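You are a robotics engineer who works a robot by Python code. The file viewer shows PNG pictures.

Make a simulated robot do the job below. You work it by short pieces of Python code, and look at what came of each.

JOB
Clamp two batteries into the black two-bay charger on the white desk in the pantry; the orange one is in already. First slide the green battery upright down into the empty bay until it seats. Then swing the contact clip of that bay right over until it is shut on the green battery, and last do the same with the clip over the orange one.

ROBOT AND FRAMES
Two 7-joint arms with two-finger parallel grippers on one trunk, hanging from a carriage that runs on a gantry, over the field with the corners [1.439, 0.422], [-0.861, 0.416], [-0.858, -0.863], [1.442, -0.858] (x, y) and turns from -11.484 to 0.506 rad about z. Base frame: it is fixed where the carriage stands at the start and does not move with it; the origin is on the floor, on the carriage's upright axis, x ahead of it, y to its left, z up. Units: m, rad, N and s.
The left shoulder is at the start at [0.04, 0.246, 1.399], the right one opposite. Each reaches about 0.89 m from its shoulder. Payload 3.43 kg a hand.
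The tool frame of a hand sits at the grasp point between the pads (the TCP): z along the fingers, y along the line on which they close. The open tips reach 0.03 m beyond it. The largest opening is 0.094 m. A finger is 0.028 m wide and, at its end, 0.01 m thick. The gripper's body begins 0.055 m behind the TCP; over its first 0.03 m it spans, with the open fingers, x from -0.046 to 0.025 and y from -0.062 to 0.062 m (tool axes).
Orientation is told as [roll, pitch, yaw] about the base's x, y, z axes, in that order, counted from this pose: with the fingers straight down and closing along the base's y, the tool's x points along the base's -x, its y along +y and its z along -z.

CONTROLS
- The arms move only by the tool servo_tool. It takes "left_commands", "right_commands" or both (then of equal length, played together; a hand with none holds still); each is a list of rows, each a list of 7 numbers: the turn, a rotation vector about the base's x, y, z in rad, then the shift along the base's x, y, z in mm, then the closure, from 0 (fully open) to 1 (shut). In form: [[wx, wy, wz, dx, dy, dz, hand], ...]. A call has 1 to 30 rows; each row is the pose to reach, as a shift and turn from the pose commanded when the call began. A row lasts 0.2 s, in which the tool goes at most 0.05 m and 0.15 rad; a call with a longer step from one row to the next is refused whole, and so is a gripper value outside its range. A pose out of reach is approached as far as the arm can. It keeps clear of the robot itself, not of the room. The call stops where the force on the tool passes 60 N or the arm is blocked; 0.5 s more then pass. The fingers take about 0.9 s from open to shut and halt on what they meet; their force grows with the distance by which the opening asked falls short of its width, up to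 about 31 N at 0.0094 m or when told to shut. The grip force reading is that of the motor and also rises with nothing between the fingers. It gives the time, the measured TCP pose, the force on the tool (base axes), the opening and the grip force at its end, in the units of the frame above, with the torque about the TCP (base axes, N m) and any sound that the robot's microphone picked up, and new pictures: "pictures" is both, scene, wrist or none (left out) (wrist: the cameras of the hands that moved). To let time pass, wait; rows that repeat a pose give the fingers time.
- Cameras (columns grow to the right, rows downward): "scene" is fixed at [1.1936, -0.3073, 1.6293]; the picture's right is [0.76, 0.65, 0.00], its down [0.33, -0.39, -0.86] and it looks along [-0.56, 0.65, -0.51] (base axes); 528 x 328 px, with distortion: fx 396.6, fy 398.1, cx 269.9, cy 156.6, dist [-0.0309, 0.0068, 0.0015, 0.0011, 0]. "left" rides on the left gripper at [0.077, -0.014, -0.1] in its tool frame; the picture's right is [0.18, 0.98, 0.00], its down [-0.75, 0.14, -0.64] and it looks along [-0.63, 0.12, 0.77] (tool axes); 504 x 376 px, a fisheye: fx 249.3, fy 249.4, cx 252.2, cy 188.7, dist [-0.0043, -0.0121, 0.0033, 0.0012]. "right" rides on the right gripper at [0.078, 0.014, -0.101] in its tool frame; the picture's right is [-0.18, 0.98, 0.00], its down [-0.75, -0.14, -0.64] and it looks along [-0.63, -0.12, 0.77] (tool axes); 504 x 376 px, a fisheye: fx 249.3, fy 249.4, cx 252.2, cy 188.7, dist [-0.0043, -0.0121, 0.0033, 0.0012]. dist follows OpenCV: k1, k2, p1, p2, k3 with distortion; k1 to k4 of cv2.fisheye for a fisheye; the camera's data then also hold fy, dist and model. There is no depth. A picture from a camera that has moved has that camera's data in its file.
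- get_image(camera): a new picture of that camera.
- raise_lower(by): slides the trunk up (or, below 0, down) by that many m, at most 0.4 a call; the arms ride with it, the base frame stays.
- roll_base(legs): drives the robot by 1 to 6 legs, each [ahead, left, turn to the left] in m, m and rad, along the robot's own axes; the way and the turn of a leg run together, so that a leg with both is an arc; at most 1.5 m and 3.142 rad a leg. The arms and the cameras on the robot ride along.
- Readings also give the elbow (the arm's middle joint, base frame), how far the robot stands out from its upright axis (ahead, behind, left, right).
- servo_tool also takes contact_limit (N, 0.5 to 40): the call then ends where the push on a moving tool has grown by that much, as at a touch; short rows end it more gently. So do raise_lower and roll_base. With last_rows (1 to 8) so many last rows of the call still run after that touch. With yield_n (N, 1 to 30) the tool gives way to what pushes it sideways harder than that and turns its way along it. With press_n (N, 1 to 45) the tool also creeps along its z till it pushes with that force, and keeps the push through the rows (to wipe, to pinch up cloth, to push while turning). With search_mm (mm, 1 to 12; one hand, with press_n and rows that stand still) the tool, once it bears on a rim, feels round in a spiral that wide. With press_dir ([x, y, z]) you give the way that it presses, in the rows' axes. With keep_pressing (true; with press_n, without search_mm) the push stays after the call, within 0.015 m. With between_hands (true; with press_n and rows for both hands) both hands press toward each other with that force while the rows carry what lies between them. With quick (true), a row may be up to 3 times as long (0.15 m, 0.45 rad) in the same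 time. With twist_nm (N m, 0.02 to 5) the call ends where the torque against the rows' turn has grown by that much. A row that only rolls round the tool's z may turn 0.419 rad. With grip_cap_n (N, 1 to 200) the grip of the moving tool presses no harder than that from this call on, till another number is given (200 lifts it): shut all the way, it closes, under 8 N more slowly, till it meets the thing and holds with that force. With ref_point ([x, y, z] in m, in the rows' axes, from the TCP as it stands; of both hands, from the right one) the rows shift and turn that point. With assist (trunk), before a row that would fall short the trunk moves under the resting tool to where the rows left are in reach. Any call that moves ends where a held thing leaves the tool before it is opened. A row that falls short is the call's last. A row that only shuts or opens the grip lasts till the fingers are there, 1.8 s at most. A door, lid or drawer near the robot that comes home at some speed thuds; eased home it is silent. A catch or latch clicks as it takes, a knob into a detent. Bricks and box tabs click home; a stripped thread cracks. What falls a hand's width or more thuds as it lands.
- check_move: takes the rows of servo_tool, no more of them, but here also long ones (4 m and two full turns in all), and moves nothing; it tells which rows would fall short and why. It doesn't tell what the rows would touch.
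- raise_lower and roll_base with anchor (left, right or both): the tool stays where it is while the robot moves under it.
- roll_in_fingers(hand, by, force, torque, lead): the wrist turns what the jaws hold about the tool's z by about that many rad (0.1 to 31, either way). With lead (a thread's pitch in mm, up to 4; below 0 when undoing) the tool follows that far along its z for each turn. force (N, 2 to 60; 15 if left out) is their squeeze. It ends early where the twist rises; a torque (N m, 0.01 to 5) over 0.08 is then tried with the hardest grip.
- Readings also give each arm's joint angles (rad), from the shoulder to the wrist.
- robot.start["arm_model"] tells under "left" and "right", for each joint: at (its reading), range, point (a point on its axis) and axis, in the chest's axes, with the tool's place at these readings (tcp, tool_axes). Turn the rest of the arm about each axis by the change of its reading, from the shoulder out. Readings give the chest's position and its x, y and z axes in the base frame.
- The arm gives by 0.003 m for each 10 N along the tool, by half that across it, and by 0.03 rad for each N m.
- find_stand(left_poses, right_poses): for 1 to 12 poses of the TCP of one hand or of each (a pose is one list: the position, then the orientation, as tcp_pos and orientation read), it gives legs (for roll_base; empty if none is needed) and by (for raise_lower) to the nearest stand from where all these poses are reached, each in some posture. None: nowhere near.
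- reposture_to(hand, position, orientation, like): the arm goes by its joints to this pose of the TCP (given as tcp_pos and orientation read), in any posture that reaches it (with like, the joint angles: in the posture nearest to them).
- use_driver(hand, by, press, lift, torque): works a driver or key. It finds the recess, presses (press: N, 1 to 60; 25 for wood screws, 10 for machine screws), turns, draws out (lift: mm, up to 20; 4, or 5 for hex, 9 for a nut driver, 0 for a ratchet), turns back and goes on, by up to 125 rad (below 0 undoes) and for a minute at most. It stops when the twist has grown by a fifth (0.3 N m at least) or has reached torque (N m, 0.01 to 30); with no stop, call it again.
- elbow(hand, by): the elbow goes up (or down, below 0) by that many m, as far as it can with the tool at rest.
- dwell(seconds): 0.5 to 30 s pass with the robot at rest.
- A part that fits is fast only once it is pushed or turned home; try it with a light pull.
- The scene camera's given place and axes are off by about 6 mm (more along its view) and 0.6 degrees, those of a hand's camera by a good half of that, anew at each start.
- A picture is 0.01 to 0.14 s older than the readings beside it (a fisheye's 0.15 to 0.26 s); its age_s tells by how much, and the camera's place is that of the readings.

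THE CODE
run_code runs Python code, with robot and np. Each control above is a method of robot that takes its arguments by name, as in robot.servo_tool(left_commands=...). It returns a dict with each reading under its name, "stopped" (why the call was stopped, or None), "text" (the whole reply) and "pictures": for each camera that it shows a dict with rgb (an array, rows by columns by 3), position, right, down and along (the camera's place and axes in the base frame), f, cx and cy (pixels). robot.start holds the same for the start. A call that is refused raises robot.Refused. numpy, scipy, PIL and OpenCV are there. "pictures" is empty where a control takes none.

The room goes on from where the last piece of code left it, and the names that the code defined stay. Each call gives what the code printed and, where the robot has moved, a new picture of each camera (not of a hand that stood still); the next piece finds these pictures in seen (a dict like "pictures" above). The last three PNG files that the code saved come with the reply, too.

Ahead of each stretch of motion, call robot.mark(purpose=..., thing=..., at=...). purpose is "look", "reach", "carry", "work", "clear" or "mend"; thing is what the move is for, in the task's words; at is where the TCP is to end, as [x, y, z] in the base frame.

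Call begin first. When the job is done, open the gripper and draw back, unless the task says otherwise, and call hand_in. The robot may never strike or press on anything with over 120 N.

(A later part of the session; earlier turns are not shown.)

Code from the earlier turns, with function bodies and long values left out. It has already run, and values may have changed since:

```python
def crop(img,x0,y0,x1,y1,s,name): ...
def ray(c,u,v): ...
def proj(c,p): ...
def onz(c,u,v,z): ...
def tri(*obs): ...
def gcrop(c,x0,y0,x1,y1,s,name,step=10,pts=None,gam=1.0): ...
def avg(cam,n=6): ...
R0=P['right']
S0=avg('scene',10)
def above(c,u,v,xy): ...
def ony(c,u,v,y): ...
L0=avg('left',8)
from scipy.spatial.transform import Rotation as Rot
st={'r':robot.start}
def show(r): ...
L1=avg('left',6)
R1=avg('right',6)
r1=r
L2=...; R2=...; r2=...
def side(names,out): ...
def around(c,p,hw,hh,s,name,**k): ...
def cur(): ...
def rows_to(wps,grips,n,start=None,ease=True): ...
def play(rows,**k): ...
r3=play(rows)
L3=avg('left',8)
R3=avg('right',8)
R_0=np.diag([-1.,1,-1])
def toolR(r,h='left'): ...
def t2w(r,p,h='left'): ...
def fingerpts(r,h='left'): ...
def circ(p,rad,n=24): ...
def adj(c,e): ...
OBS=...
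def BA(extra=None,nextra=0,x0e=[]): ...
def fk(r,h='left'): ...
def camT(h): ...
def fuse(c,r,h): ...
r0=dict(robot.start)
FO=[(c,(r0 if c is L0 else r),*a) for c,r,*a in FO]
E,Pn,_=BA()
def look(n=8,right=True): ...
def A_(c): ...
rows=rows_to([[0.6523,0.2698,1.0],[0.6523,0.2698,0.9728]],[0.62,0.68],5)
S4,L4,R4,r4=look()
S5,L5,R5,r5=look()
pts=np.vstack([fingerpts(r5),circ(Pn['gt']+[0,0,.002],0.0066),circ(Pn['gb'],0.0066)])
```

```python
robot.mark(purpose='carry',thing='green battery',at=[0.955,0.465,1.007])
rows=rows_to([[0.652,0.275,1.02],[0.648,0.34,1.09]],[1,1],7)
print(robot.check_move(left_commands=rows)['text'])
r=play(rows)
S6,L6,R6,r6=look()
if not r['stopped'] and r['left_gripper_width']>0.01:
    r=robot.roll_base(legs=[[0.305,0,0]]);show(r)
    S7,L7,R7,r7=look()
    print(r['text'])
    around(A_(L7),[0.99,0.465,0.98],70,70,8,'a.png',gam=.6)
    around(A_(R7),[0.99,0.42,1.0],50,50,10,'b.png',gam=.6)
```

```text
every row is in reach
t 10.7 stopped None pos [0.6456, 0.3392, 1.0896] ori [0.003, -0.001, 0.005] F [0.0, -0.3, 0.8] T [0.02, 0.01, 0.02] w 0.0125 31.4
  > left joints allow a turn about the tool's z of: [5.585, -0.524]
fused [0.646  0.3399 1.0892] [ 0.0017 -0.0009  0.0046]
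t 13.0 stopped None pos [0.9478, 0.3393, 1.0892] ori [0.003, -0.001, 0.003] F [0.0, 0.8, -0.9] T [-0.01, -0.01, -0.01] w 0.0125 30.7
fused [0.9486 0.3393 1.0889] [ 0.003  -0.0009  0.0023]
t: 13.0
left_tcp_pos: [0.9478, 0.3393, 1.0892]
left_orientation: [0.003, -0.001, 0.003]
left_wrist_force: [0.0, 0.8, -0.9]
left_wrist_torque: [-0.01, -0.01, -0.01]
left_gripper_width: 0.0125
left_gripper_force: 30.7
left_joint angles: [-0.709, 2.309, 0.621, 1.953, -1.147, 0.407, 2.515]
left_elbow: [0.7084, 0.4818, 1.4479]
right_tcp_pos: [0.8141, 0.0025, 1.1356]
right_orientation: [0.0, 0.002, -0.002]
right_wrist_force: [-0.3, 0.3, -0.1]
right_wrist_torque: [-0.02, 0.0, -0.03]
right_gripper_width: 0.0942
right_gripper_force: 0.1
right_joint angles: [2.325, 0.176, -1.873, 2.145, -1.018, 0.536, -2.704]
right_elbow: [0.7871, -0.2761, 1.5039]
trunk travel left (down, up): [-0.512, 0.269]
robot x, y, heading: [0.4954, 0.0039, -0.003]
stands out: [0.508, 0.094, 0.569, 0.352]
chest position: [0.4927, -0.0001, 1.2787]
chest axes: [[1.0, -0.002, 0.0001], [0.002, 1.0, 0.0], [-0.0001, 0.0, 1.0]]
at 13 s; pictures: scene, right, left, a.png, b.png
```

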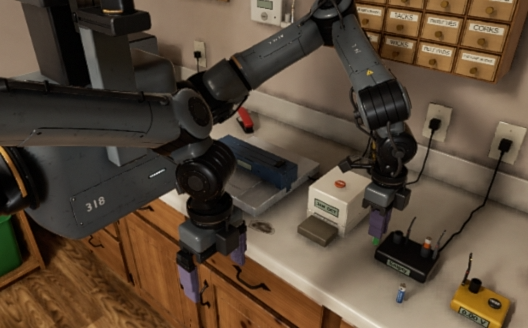

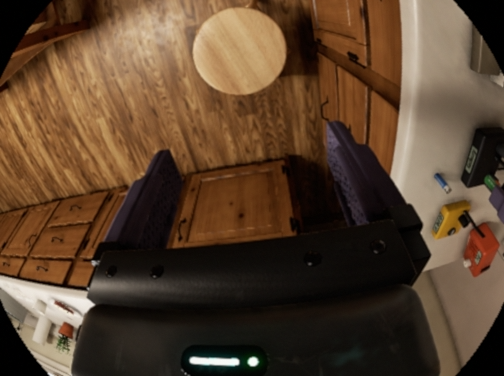

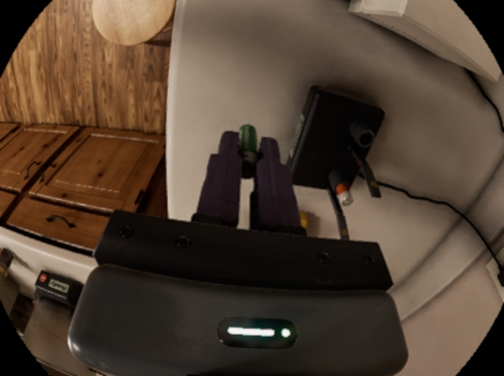

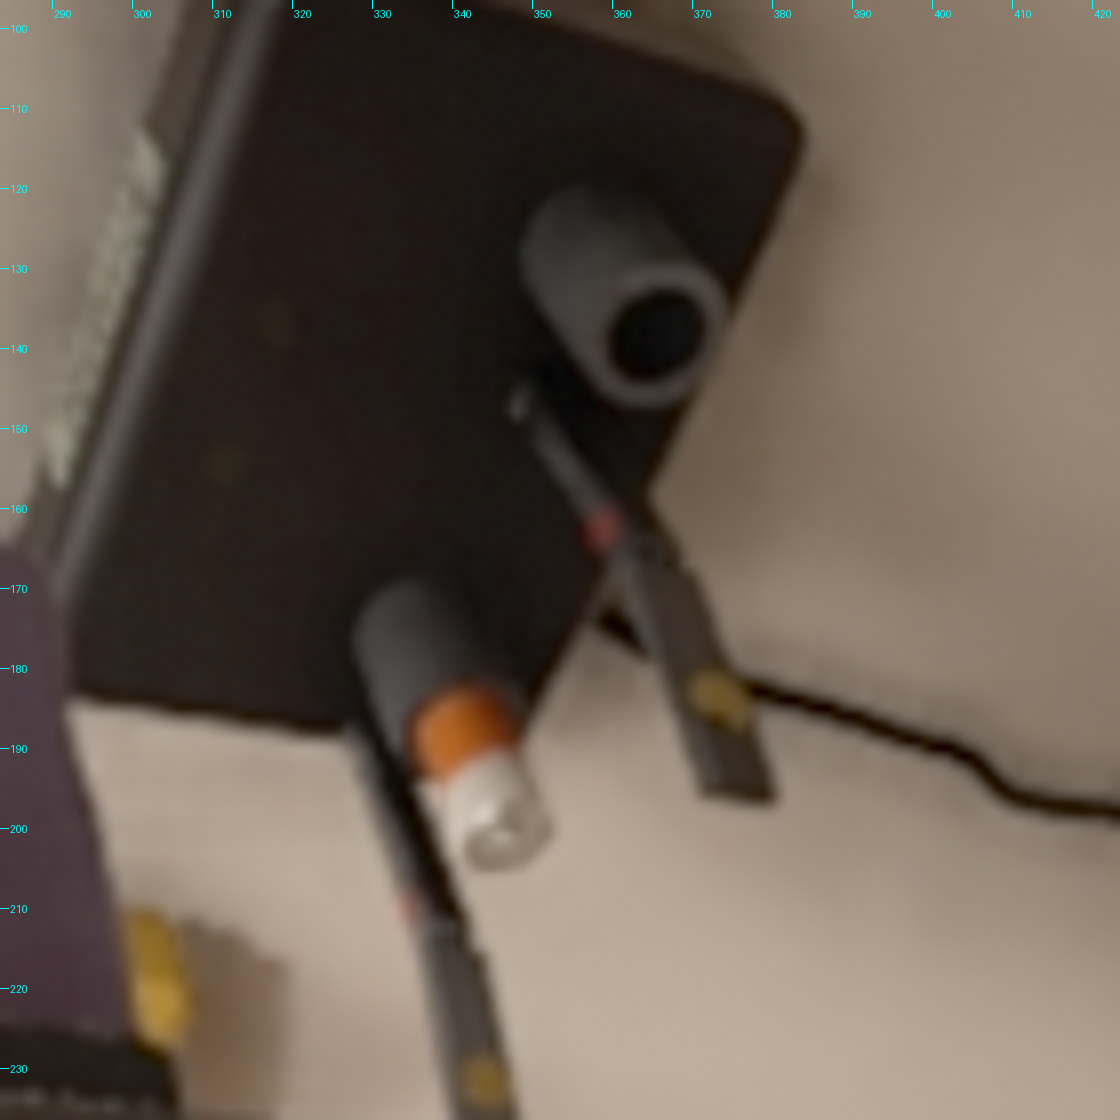

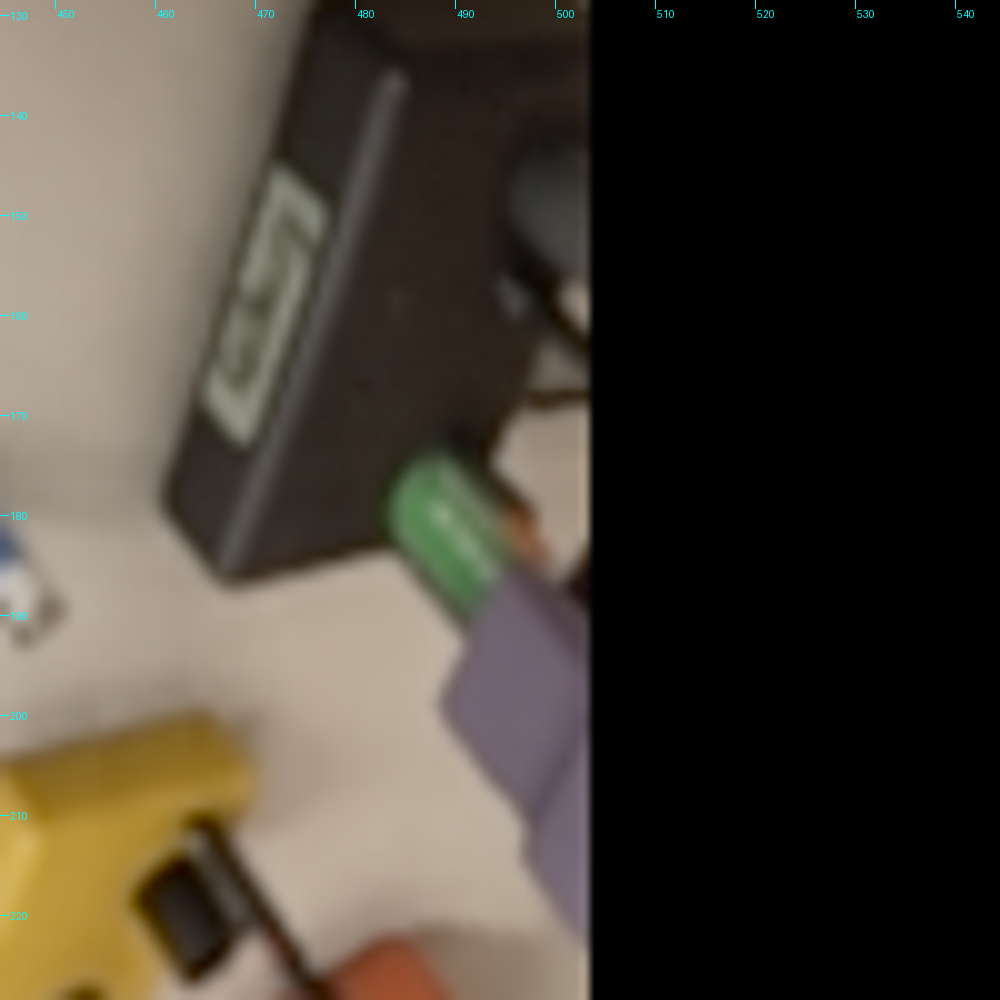

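```python
OBS['gt']+= [(L4,244.2,170.0)]
OBS['gb']+= [(L4,245.8,132.0)]
OBS['bay']+=[(L7,365.4,138.1)]
OBS['or']=[(S0,428.5,238.5),(L7,346.7,200.4),(R1,434.3,239.6)]
OBS['c1tip']=[(S0,415.3,216.5),(L7,375.7,196.5),(R1,444.8,240.8),(R2,461.7,274.5)]
OBS['c1h']=[(S0,408.8,229.5),(L7,364.5,165.5)]
OBS['c1red']=[(S0,407.6,232.5),(L7,358.5,162.5)]
OBS['c1gold']=[(L7,373.3,183.5),(R1,443,236.3),(R2,460.3,270)]
OBS['c2h']=[(S0,438,242.5),(L7,338.7,212.5)]
OBS['led1']=[(S0,398,254),(L7,318,137)]
OBS['led2']=[(S0,407.7,258.7),(L7,311.8,154.7)]
E,Pn,_=BA()
print('c2tip',ony(A_(S0),445,229.5,Pn['c1tip'][1]))
pts=np.vstack([circ(Pn['bay'],0.0075),circ(Pn['bay'],0.0105),circ(Pn['or'],0.007)])
around(A_(L7),[0.975,0.465,0.98],45,50,11,'a.png',gam=.6,pts=pts)
gcrop(L7,200,100,300,200,7,'/tmp/1.bmp',gam=.7);gcrop(L5,200,100,300,200,7,'/tmp/2.bmp',gam=.7);side(['/tmp/1.bmp','/tmp/2.bmp'],'b.png')
bb=toolR(r5).T@(Pn['gb']+[0,0.0005,0]-r5['left_tcp_pos']);print('battery bottom in tool',bb)
pts=np.vstack([fingerpts(r7),circ(t2w(r7,bb),.007)])
around(A_(S7),t2w(r7,bb),25,25,14,'/tmp/1.bmp',gam=.7,pts=pts);around(A_(R7),t2w(r7,bb),25,25,14,'/tmp/2.bmp',gam=.7,pts=pts);side(['/tmp/1.bmp','/tmp/2.bmp'],'c.png')
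```

```text
gt [0.6522 0.2711 0.9595] [ 0.2 -0.4 -0.3 -0.2  0.1 -0.1  0.8  0.9  0.4  0.5  0.4  0.3  0.3  0.6
 -0.2 -0.8]
gb [0.6522 0.2711 0.9125] [-0.4 -0.4 -0.5  0.1 -0.   0.  -0.1 -0.1  0.5  0.3  0.4  0.7 -0.4 -0.4
 -0.2  0. ]
btn [0.7701 0.485  1.0252] [-0.3  0.5  0.7  1.  -0.1 -0.1  0.5 -0.7 -0.6  0.2]
lam [0.6001 0.3355 0.9418] [ 0.1  0.   0.2 -0.7 -0.2  0.9]
boxc [0.7112 0.4268 1.0194] [-0.1  0.  -0.   0.3 -0.5  0.2  0.3 -0.3]
sw [0.5601 0.4884 1.0018] [-0.2 -0.1  0.3 -0.1 -0.4  0.4]
bay [0.9557 0.466  0.9737] [ 0.2 -0.4  0.4  0.4 -0.3 -0.3]
or [1.0269 0.4677 0.9941] [ 0.1 -0.2 -0.1  0.   0.  -0.3]
c1tip [0.9853 0.468  1.0339] [-0.5  0.9  0.3  0.2 -0.2 -0.   0.   0.1]
c1h [0.9783 0.4679 0.9929] [-0.1  0.1  0.   0. ]
c1red [0.979  0.4624 0.988 ] [ 0.1 -0.1 -0.  -0. ]
c1gold [0.9792 0.4665 1.0219] [-0.1 -0.   0.2  0.1  0.3 -0.1]
c2h [1.0485 0.4678 0.9925] [-0.4  0.5  0.2  0.2]
led1 [0.9798 0.4252 0.9466] [ 0.3 -0.2 -0.1 -0.1]
led2 [1.004  0.4256 0.9467] [ 0.3 -0.2 -0.1 -0.1]
fingers [-0.6 -0.1 -0.6 -0.6  0.9  0.4  0.2  0.4  0.5 -0.  -0.1  0.7 -0.2 -0.7
  0.3 -0.4 -0.4 -0.5 -0.3  0.1 -0.3 -0.7  0.  -0.5 -1.4 -0.7 -0.4 -0.5] 0.013493185554348816 0.030256012339790608 0.009857925711801349
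[[ 0.0029 -0.0004 -0.005   0.0032  0.0009  0.0005]
 [ 0.0013 -0.0007 -0.0005  0.0007  0.0004 -0.0012]
 [ 0.0023 -0.0005  0.0053  0.001   0.0062 -0.0008]]
c2tip [1.0552 0.468  1.0366]
battery bottom in tool [-0.0002 -0.0001  0.0616]
at 13 s; pictures: a.png, b.png, c.png
```

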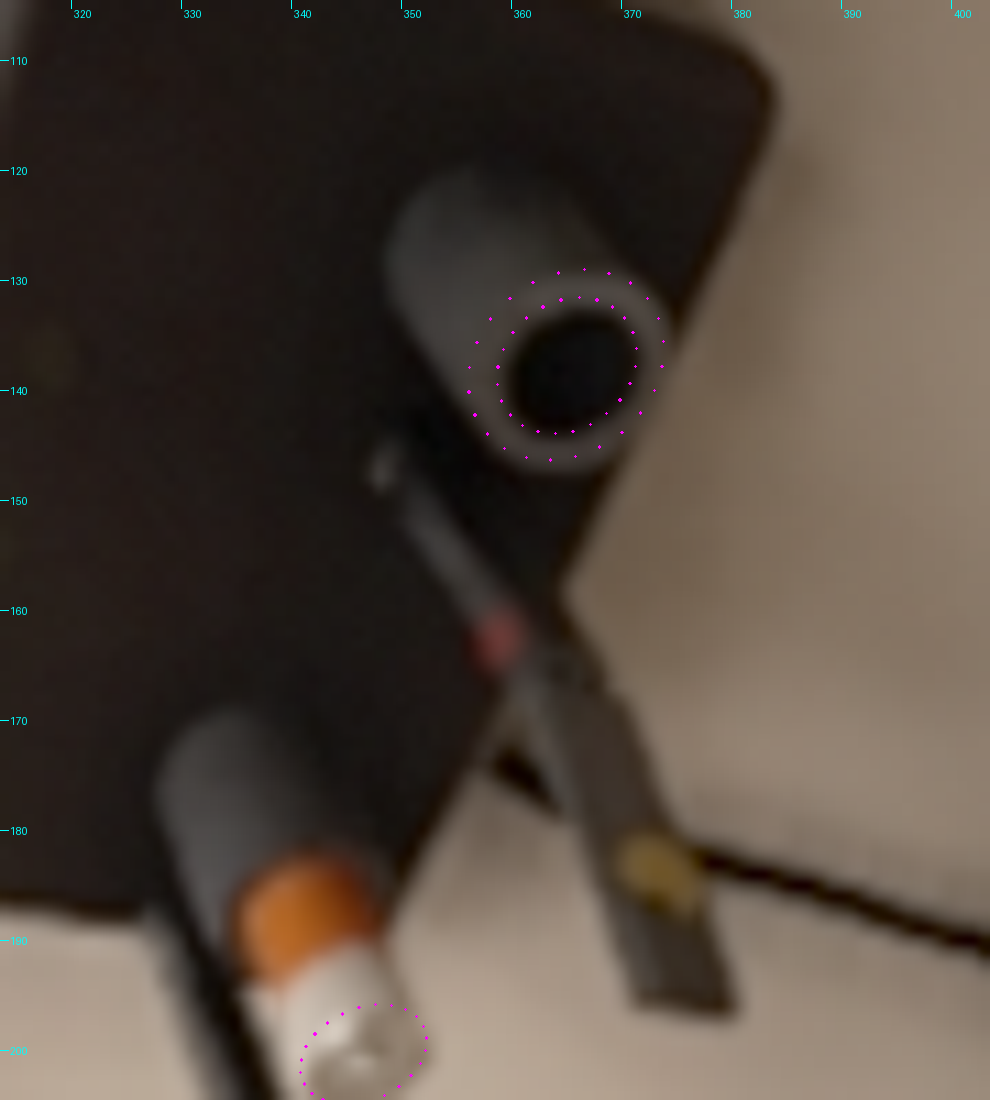

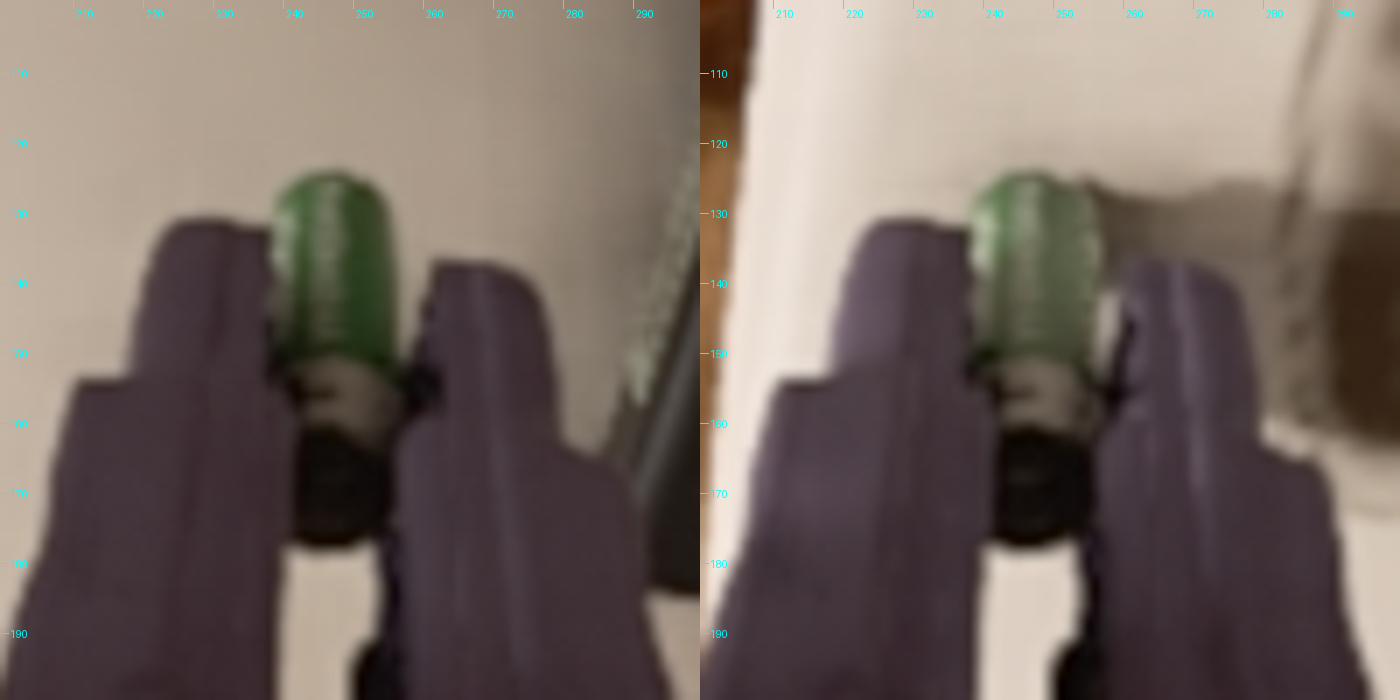

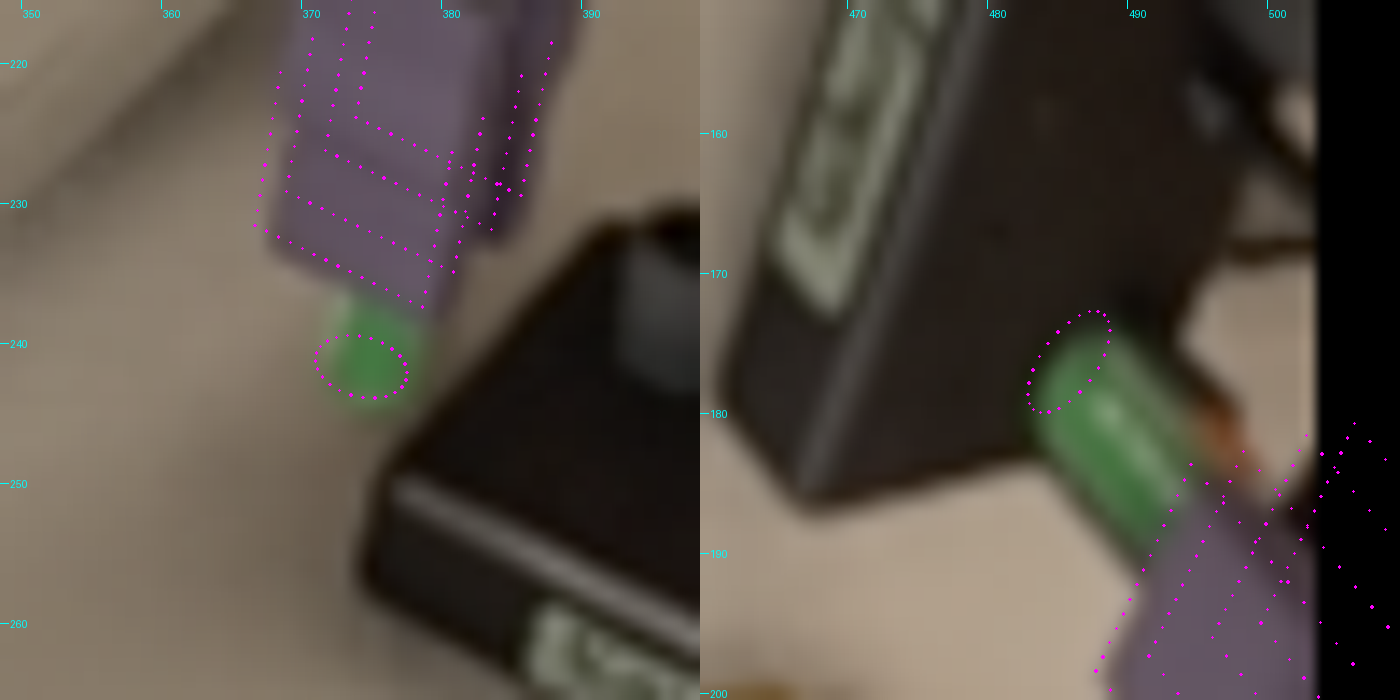

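```python
rows=rows_to([[0.952,0.44,1.07],[0.9545,0.4662,1.048]],[1,1],7)
print(robot.check_move(left_commands=rows+[[0,0,0,6,127,-85,1],[0,0,0,135,127,-45,1],[0,0,0,135,127,0,1]])['text'])
r=play(rows)
S8,L8,R8,r8=look(12)
pts=np.vstack([circ(Pn['bay'],0.0105),circ(Pn['or'],0.007),circ(t2w(r8,bb),.007),circ(Pn['bay']-[0,0,0.027],0.0105)])
gcrop(A_(L8),215,95,285,165,10,'/tmp/1.bmp',gam=.5,pts=pts,step=5);gcrop(A_(L8),215,95,285,165,10,'/tmp/2.bmp',gam=.5,step=5);side(['/tmp/1.bmp','/tmp/2.bmp'],'a.png')
around(A_(S8),Pn['bay'],20,20,17,'/tmp/1.bmp',gam=.6,pts=pts,step=5);around(A_(S8),Pn['bay'],20,20,17,'/tmp/2.bmp',gam=.6,step=5);side(['/tmp/1.bmp','/tmp/2.bmp'],'b.png')
print(t2w(r8,bb))
```

```text
every row is in reach
t 14.8 stopped None pos [0.9561, 0.4642, 1.049] ori [0.003, 0.0, 0.001] F [0.3, 1.5, -0.3] T [-0.01, 0.03, -0.02] w 0.0125 30.5
  > left joints allow a turn about the tool's z of: [5.411, -0.873]
fused [0.9557 0.4646 1.0487] [ 0.0029 -0.0002  0.0014]
[0.956  0.4646 0.9871]
at 15 s; pictures: scene, left, a.png, b.png
```

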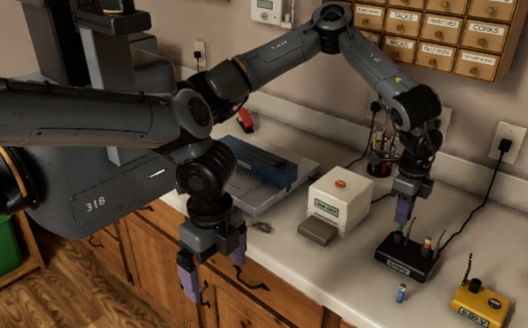

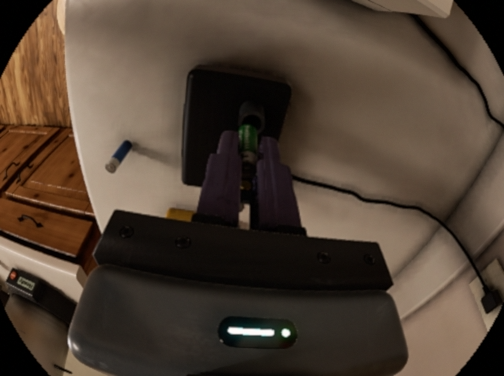

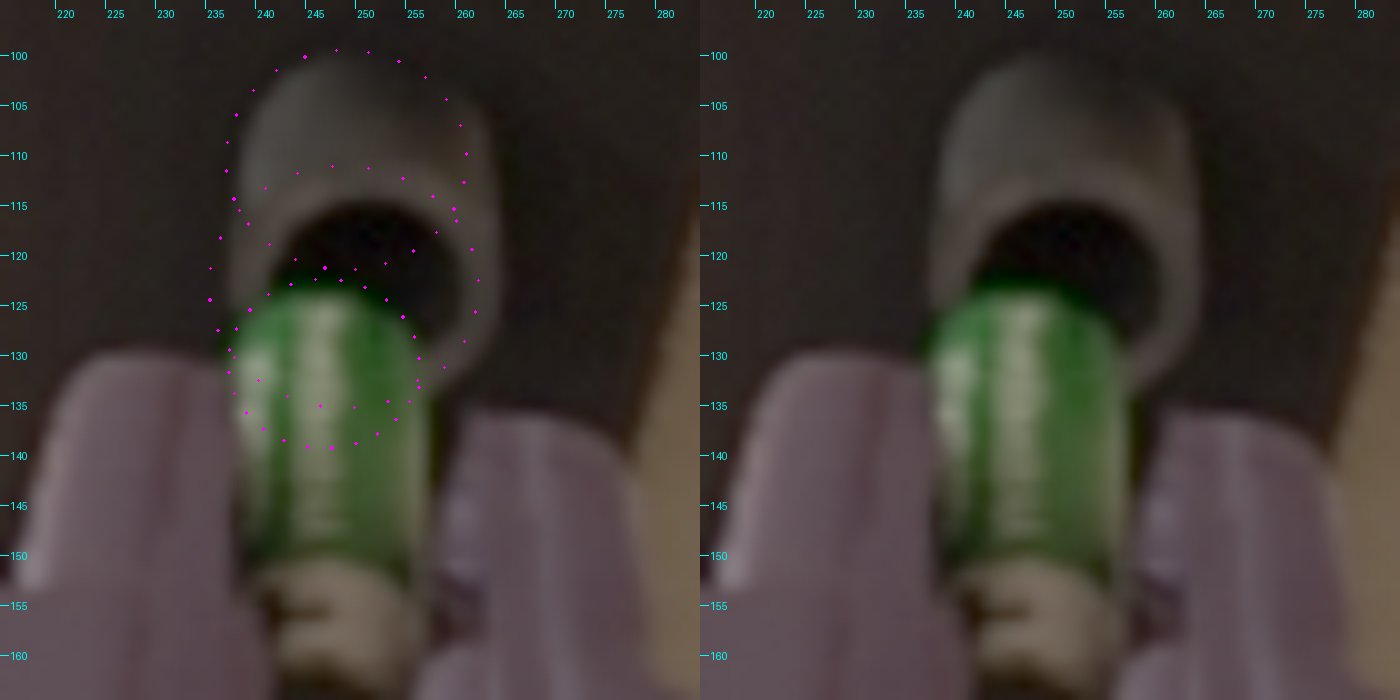

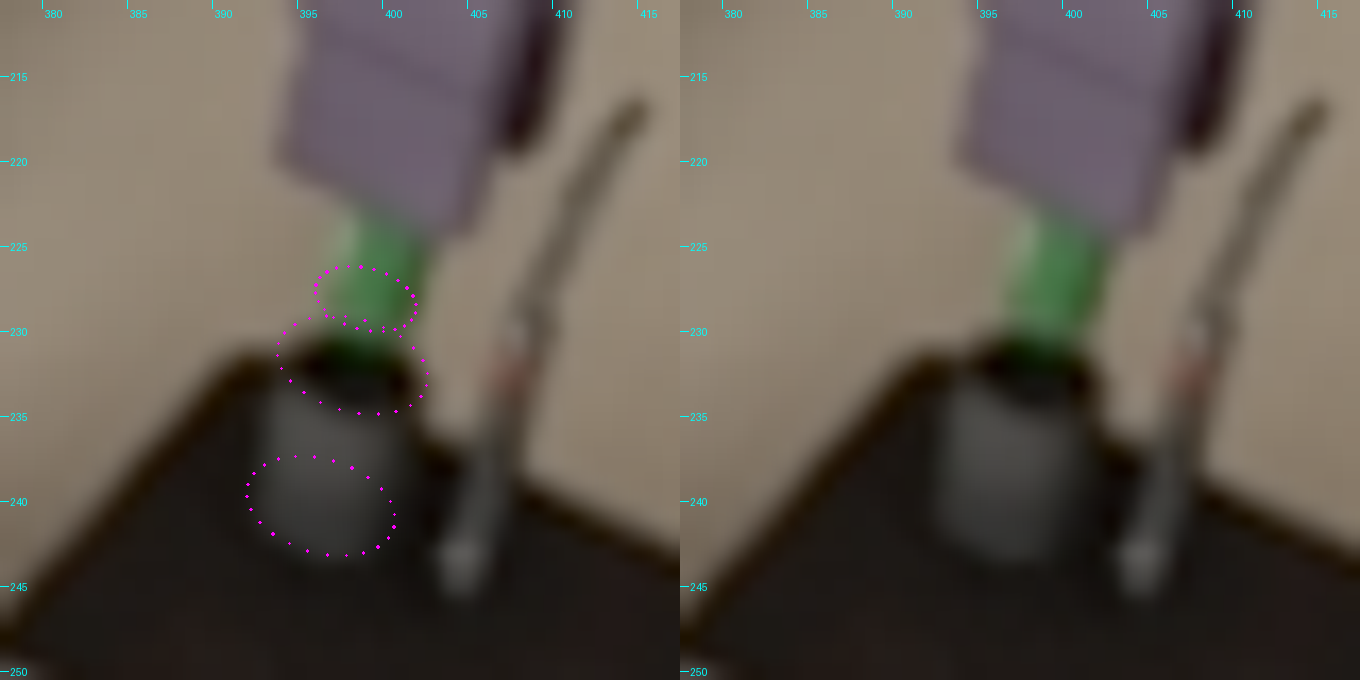

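```python
OBS['bay']+=[(L8,251.0,123.1)]
def ex(E,Pn,x,verbose):
    b=x[:3]
    rr=[proj(adj(c,E[c['id']]),t2w(r,b))-[u,v] for c,r,u,v in [(S7,r7,375,242.3),(S8,r8,399.1,229.2),(L8,r8,246.8,131.5),(R7,r7,486.6,177.6),(R5,r5,420.9,144.2),(S5,r5,253,236.7)]]
    if verbose: print('held',b,np.round(np.ravel(rr),1))
    return np.ravel(rr)/0.5
E,Pn,bb=BA(ex,3,list(bb))
bot=t2w(r8,bb); bot=onz(A_(L8),246.8,131.5,bot[2])
print('bottom',bot,'bay',onz(A_(L8),251,123.1,Pn['bay'][2]),onz(A_(L8),251,123.1,Pn['bay'][2])-bot)
```

```text
gt [0.6523 0.2711 0.9592] [ 0.2 -0.4 -0.3 -0.3  0.1 -0.2  0.8  0.9  0.4  0.6  0.4  0.3  0.4  0.7
 -0.1 -1. ]
gb [0.6523 0.2711 0.9122] [-0.5 -0.4 -0.5  0.1  0.  -0.  -0.1 -0.1  0.3  0.4  0.3  0.8 -0.4 -0.4
 -0.2 -0. ]
btn [0.7698 0.4855 1.0252] [-0.2  0.5  0.4  1.1 -0.  -0.1  0.5 -0.7 -0.5  0.1]
lam [0.6003 0.336  0.9413] [ 0.1  0.   0.2 -0.6 -0.1  0.8]
boxc [0.711  0.4273 1.0193] [-0.1  0.  -0.2  0.3 -0.4  0.2  0.4 -0.2]
sw [0.56   0.489  1.0012] [-0.1 -0.1  0.2 -0.1 -0.4  0.3]
bay [0.9557 0.4675 0.9726] [ 0.5 -0.   0.6  0.2  0.1 -0.3 -0.3  0. ]
or [1.0262 0.4678 0.9947] [ 0.1 -0.2 -0.1  0.   0.1 -0.3]
c1tip [0.9848 0.4681 1.0342] [-0.4  1.   0.3  0.2 -0.2  0.   0.   0.2]
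c1h [0.9777 0.4678 0.9935] [-0.1  0.1  0.   0. ]
c1red [0.9784 0.4624 0.9886] [ 0. -0. -0. -0.]
c1gold [0.979  0.4669 1.0219] [-0.1 -0.   0.2  0.1  0.3 -0.1]
c2h [1.0478 0.4679 0.9931] [-0.4  0.5  0.2  0.2]
led1 [0.9792 0.4253 0.9472] [ 0.2 -0.1 -0.1 -0.1]
led2 [1.0034 0.4257 0.9474] [ 0.2 -0.1 -0.1 -0.1]
fingers [-0.6 -0.1 -0.7 -0.7  1.   0.4  0.4  0.3  0.4  0.  -0.3  0.6 -0.1 -0.6
  0.4 -0.3 -0.3 -0.3 -0.2  0.3 -0.4 -0.7 -0.1 -0.5 -1.4 -0.7 -0.5 -0.5] 0.013468229968875162 0.030230001404231224 0.00989620208233361
[[ 0.0026 -0.0002 -0.0054  0.004   0.0034 -0.0006]
 [ 0.0012 -0.001  -0.0001 -0.0005  0.0011 -0.0022]
 [ 0.0008 -0.0014  0.0074 -0.0001  0.0076 -0.0029]]
held [-0.0005 -0.0002  0.0609] [-0.4 -0.4  0.2 -1.  -0.1  0.2 -0.4 -0.6 -0.3  0.   0.5  0.2]
bottom [0.9561 0.4646 0.9877] bay [0.9556 0.4677 0.9726] [-0.0004  0.0031 -0.0151]
at 15 s; pictures: none, as the robot has not moved
```

```python
r=play([[0,0,0,-0.2,1.8,-4,1],[0,0,0,-0.3,2.6,-8.5,1],[0,0,0,-0.3,2.6,-11,1]])
S9,L9,R9,r9=look(12)
pts=np.vstack([circ(Pn['bay'],0.0105),circ(t2w(r9,bb),.007),circ(Pn['bay']-[0,0,0.026],0.0105)])
gcrop(A_(L9),222,100,272,150,14,'/tmp/1.bmp',gam=.5,pts=pts,step=5);gcrop(A_(L9),222,100,272,150,14,'/tmp/2.bmp',gam=.5,step=5);side(['/tmp/1.bmp','/tmp/2.bmp'],'a.png')
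around(A_(S9),Pn['bay'],20,20,17,'/tmp/1.bmp',gam=.6,pts=pts,step=5);around(A_(S9),Pn['bay'],20,20,17,'/tmp/2.bmp',gam=.6,step=5);side(['/tmp/1.bmp','/tmp/2.bmp'],'b.png')
print(t2w(r9,bb))
```

```text
t 15.7 stopped None pos [0.955, 0.4677, 1.0371] ori [0.003, -0.001, 0.003] F [0.3, -0.6, -0.7] T [-0.04, 0.0, 0.0] w 0.0125 31.0
  > left joints allow a turn about the tool's z of: [5.411, -0.873]
fused [0.9546 0.4681 1.0373] [0.0018 0.0002 0.0029]
[0.9551 0.468  0.9764]
at 16 s; pictures: scene, left, a.png, b.png
```

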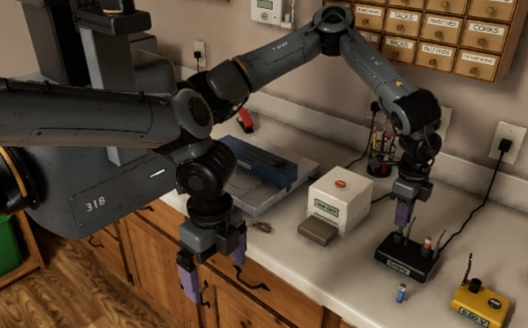

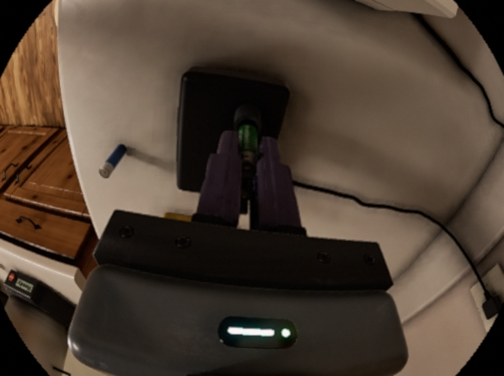

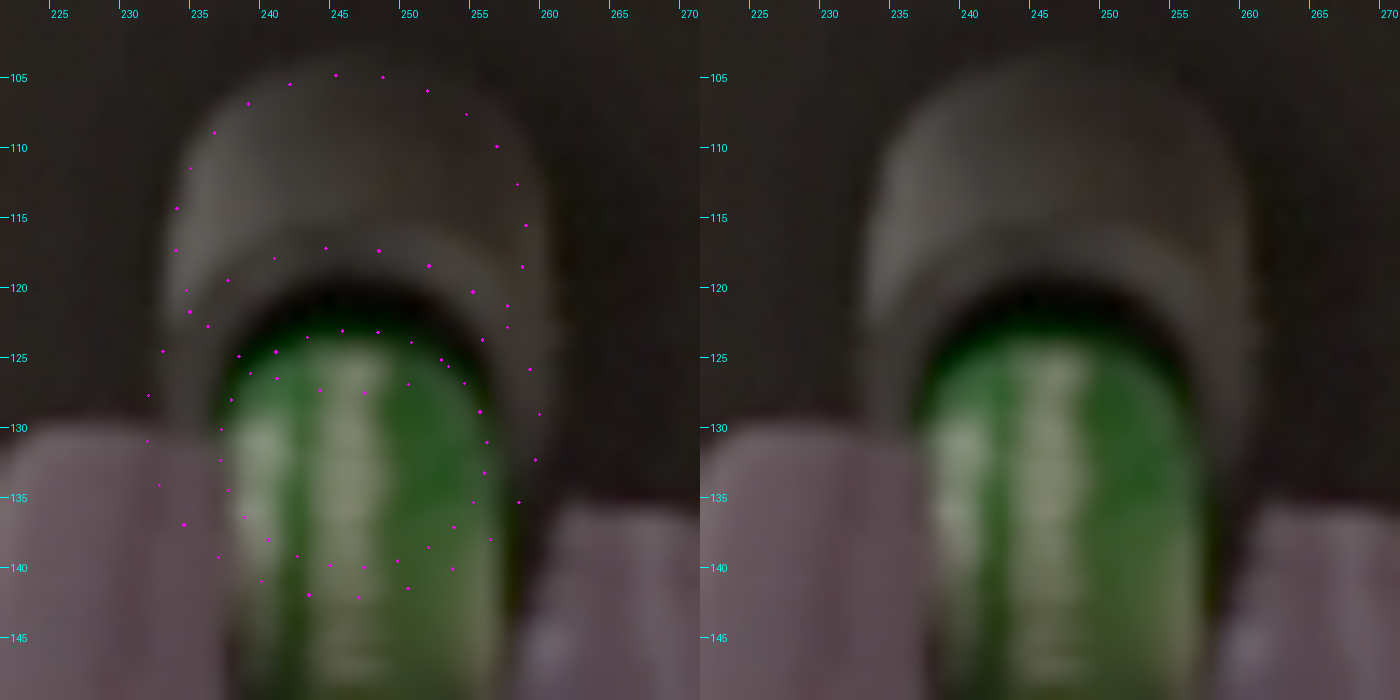

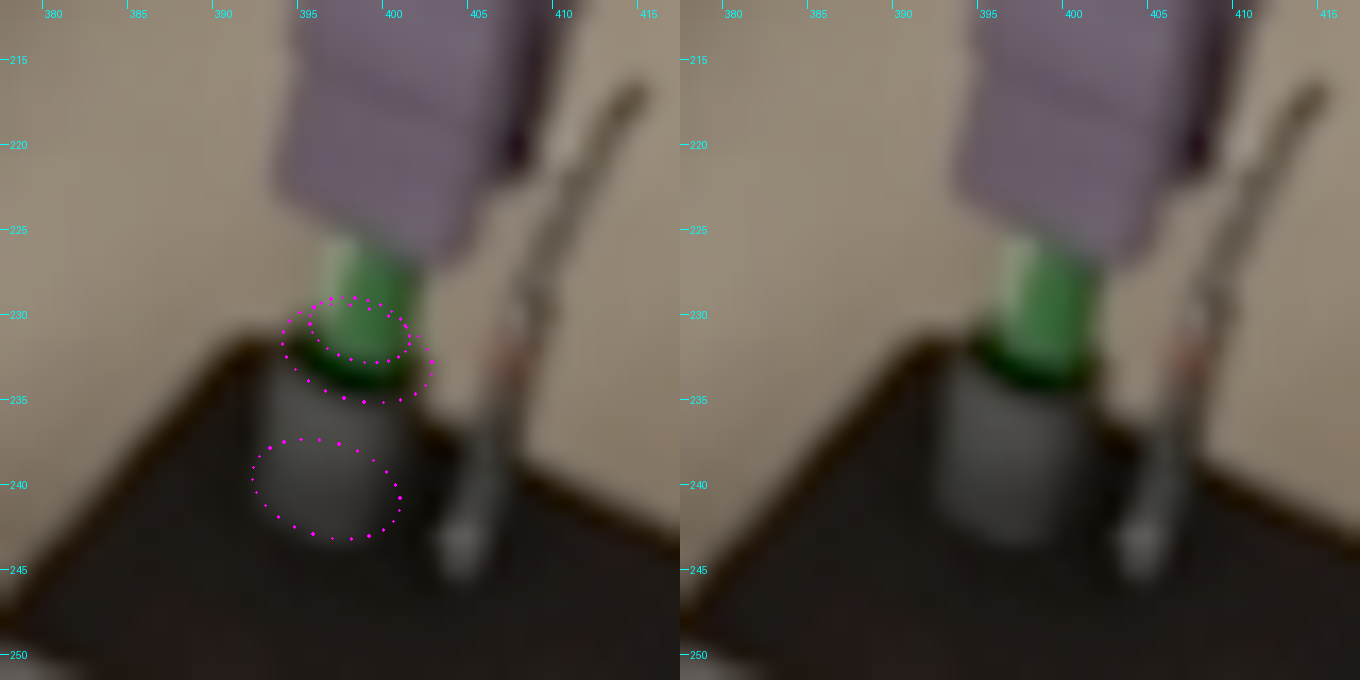

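```python
robot.mark(purpose='work',thing='green battery into the empty bay',at=[0.9545,0.468,1.007])
zs=[1.5,3,4.5,6,8,11,15,19,23,26,28,29.5,31,32,33,34]
r=play([[0,0,0,-0.6,0.0,-z,1] for z in zs],contact_limit=5)
S10,L10,R10,r10=look(10)
gcrop(A_(L10),205,95,295,195,9,'a.png',gam=.5,step=5)
gcrop(S10,368,200,458,290,11,'b.png',step=5,gam=0.6)
print(t2w(r10,bb))
```

```text
t 18.8 stopped stopped in row 13 (left hand): the force on the tool changed by as much as was asked; the commanded pose now lies on the row's line, as far along as the tool got pos [0.9528, 0.4673, 1.0073] ori [0.003, -0.001, 0.001] F [-0.3, 0.6, 0.4] T [0.0, 0.0, 0.0] w 0.0125 31.2
  > left joints allow a turn about the tool's z of: [5.411, -0.873]
  > stopped in row 13 (left hand): the force on the tool changed by as much as was asked; the commanded pose now lies on the row's line, as far along as the tool got
fused [0.9536 0.4686 1.0081] [ 0.0024 -0.0008  0.0015]
[0.9541 0.4686 0.9472]
at 19 s; pictures: scene, left, a.png, b.png
```

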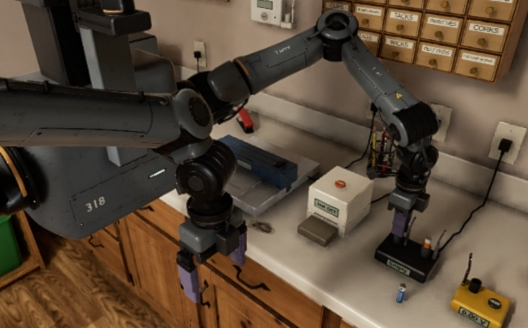

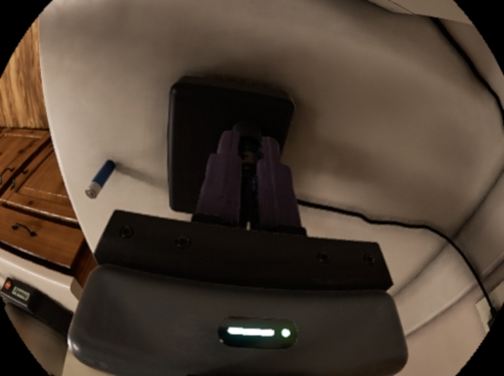

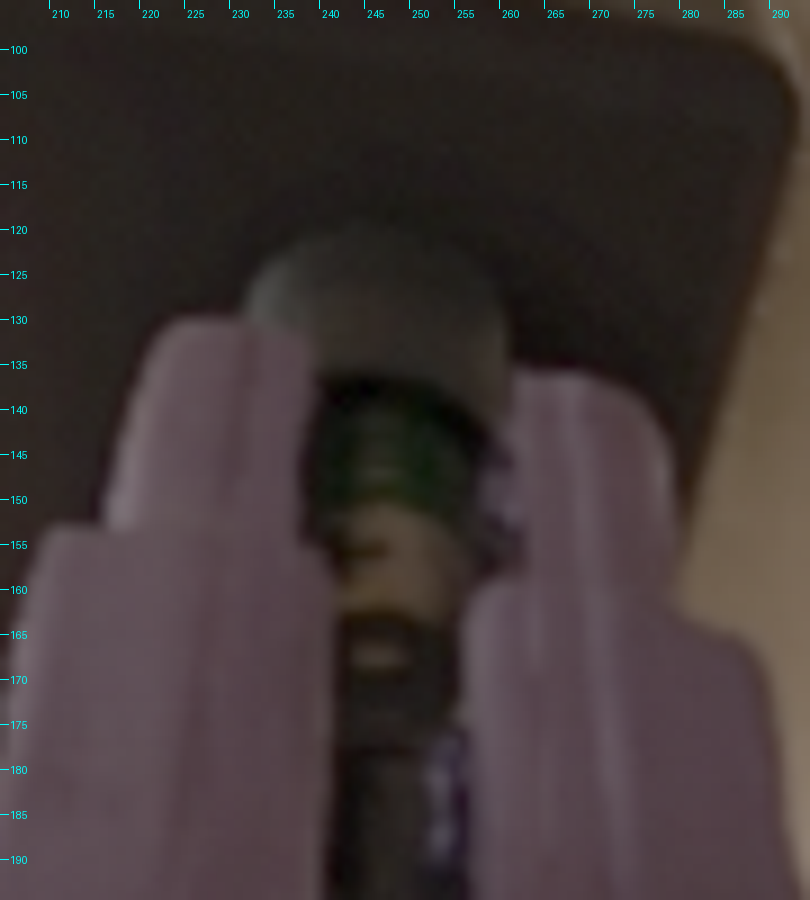

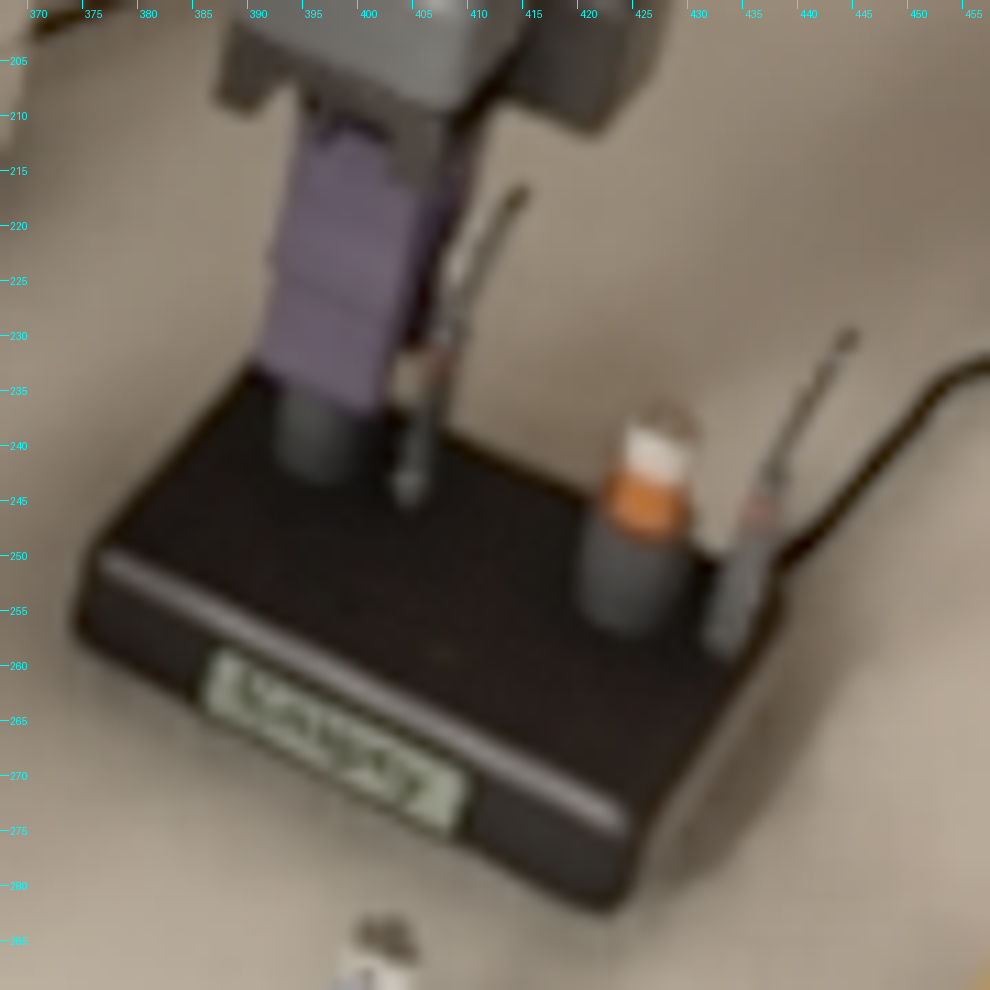

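```python
robot.mark(purpose='clear',thing='green battery',at=[0.954,0.468,1.008])
r=play([[0,0,0,0,0,0,0.6]])
S11,L11,R11,r11=look(8)
gcrop(A_(L11),195,110,295,225,9,'a.png',gam=.5,step=5)
if r['left_gripper_width']>0.033:
    robot.mark(purpose='reach',thing='contact clip of the green battery',at=[1.007,0.468,1.052])
    rows=rows_to([[0.962,0.4683,1.037],[1.007,0.468,1.052]],[0.6,0.6],5)
    r=play(rows)
    S12,L12,R12,r12=look(8)
    gcrop(A_(L12),195,40,305,200,7,'b.png',gam=.5,step=5)
    gcrop(S12,368,200,458,290,11,'c.png',step=5,gam=0.6)
```

```text
t 19.5 stopped None pos [0.9528, 0.4673, 1.0073] ori [0.003, -0.001, 0.001] F [0.7, -0.2, -0.3] T [0.01, 0.03, 0.01] w 0.0377 0.1
  > left joints allow a turn about the tool's z of: [5.411, -0.873]
fused [0.9534 0.4687 1.0079] [ 0.002  -0.0008  0.0026]
t 21.0 stopped None pos [1.0075, 0.4661, 1.0527] ori [0.003, 0.0, 0.001] F [-1.1, 0.2, 0.5] T [0.0, 0.0, 0.0] w 0.0377 0.1
  > left joints allow a turn about the tool's z of: [5.411, -0.873]
fused [1.0072 0.467  1.0523] [0.0025 0.001  0.0014]
at 21 s; pictures: scene, left, a.png, b.png, c.png
```

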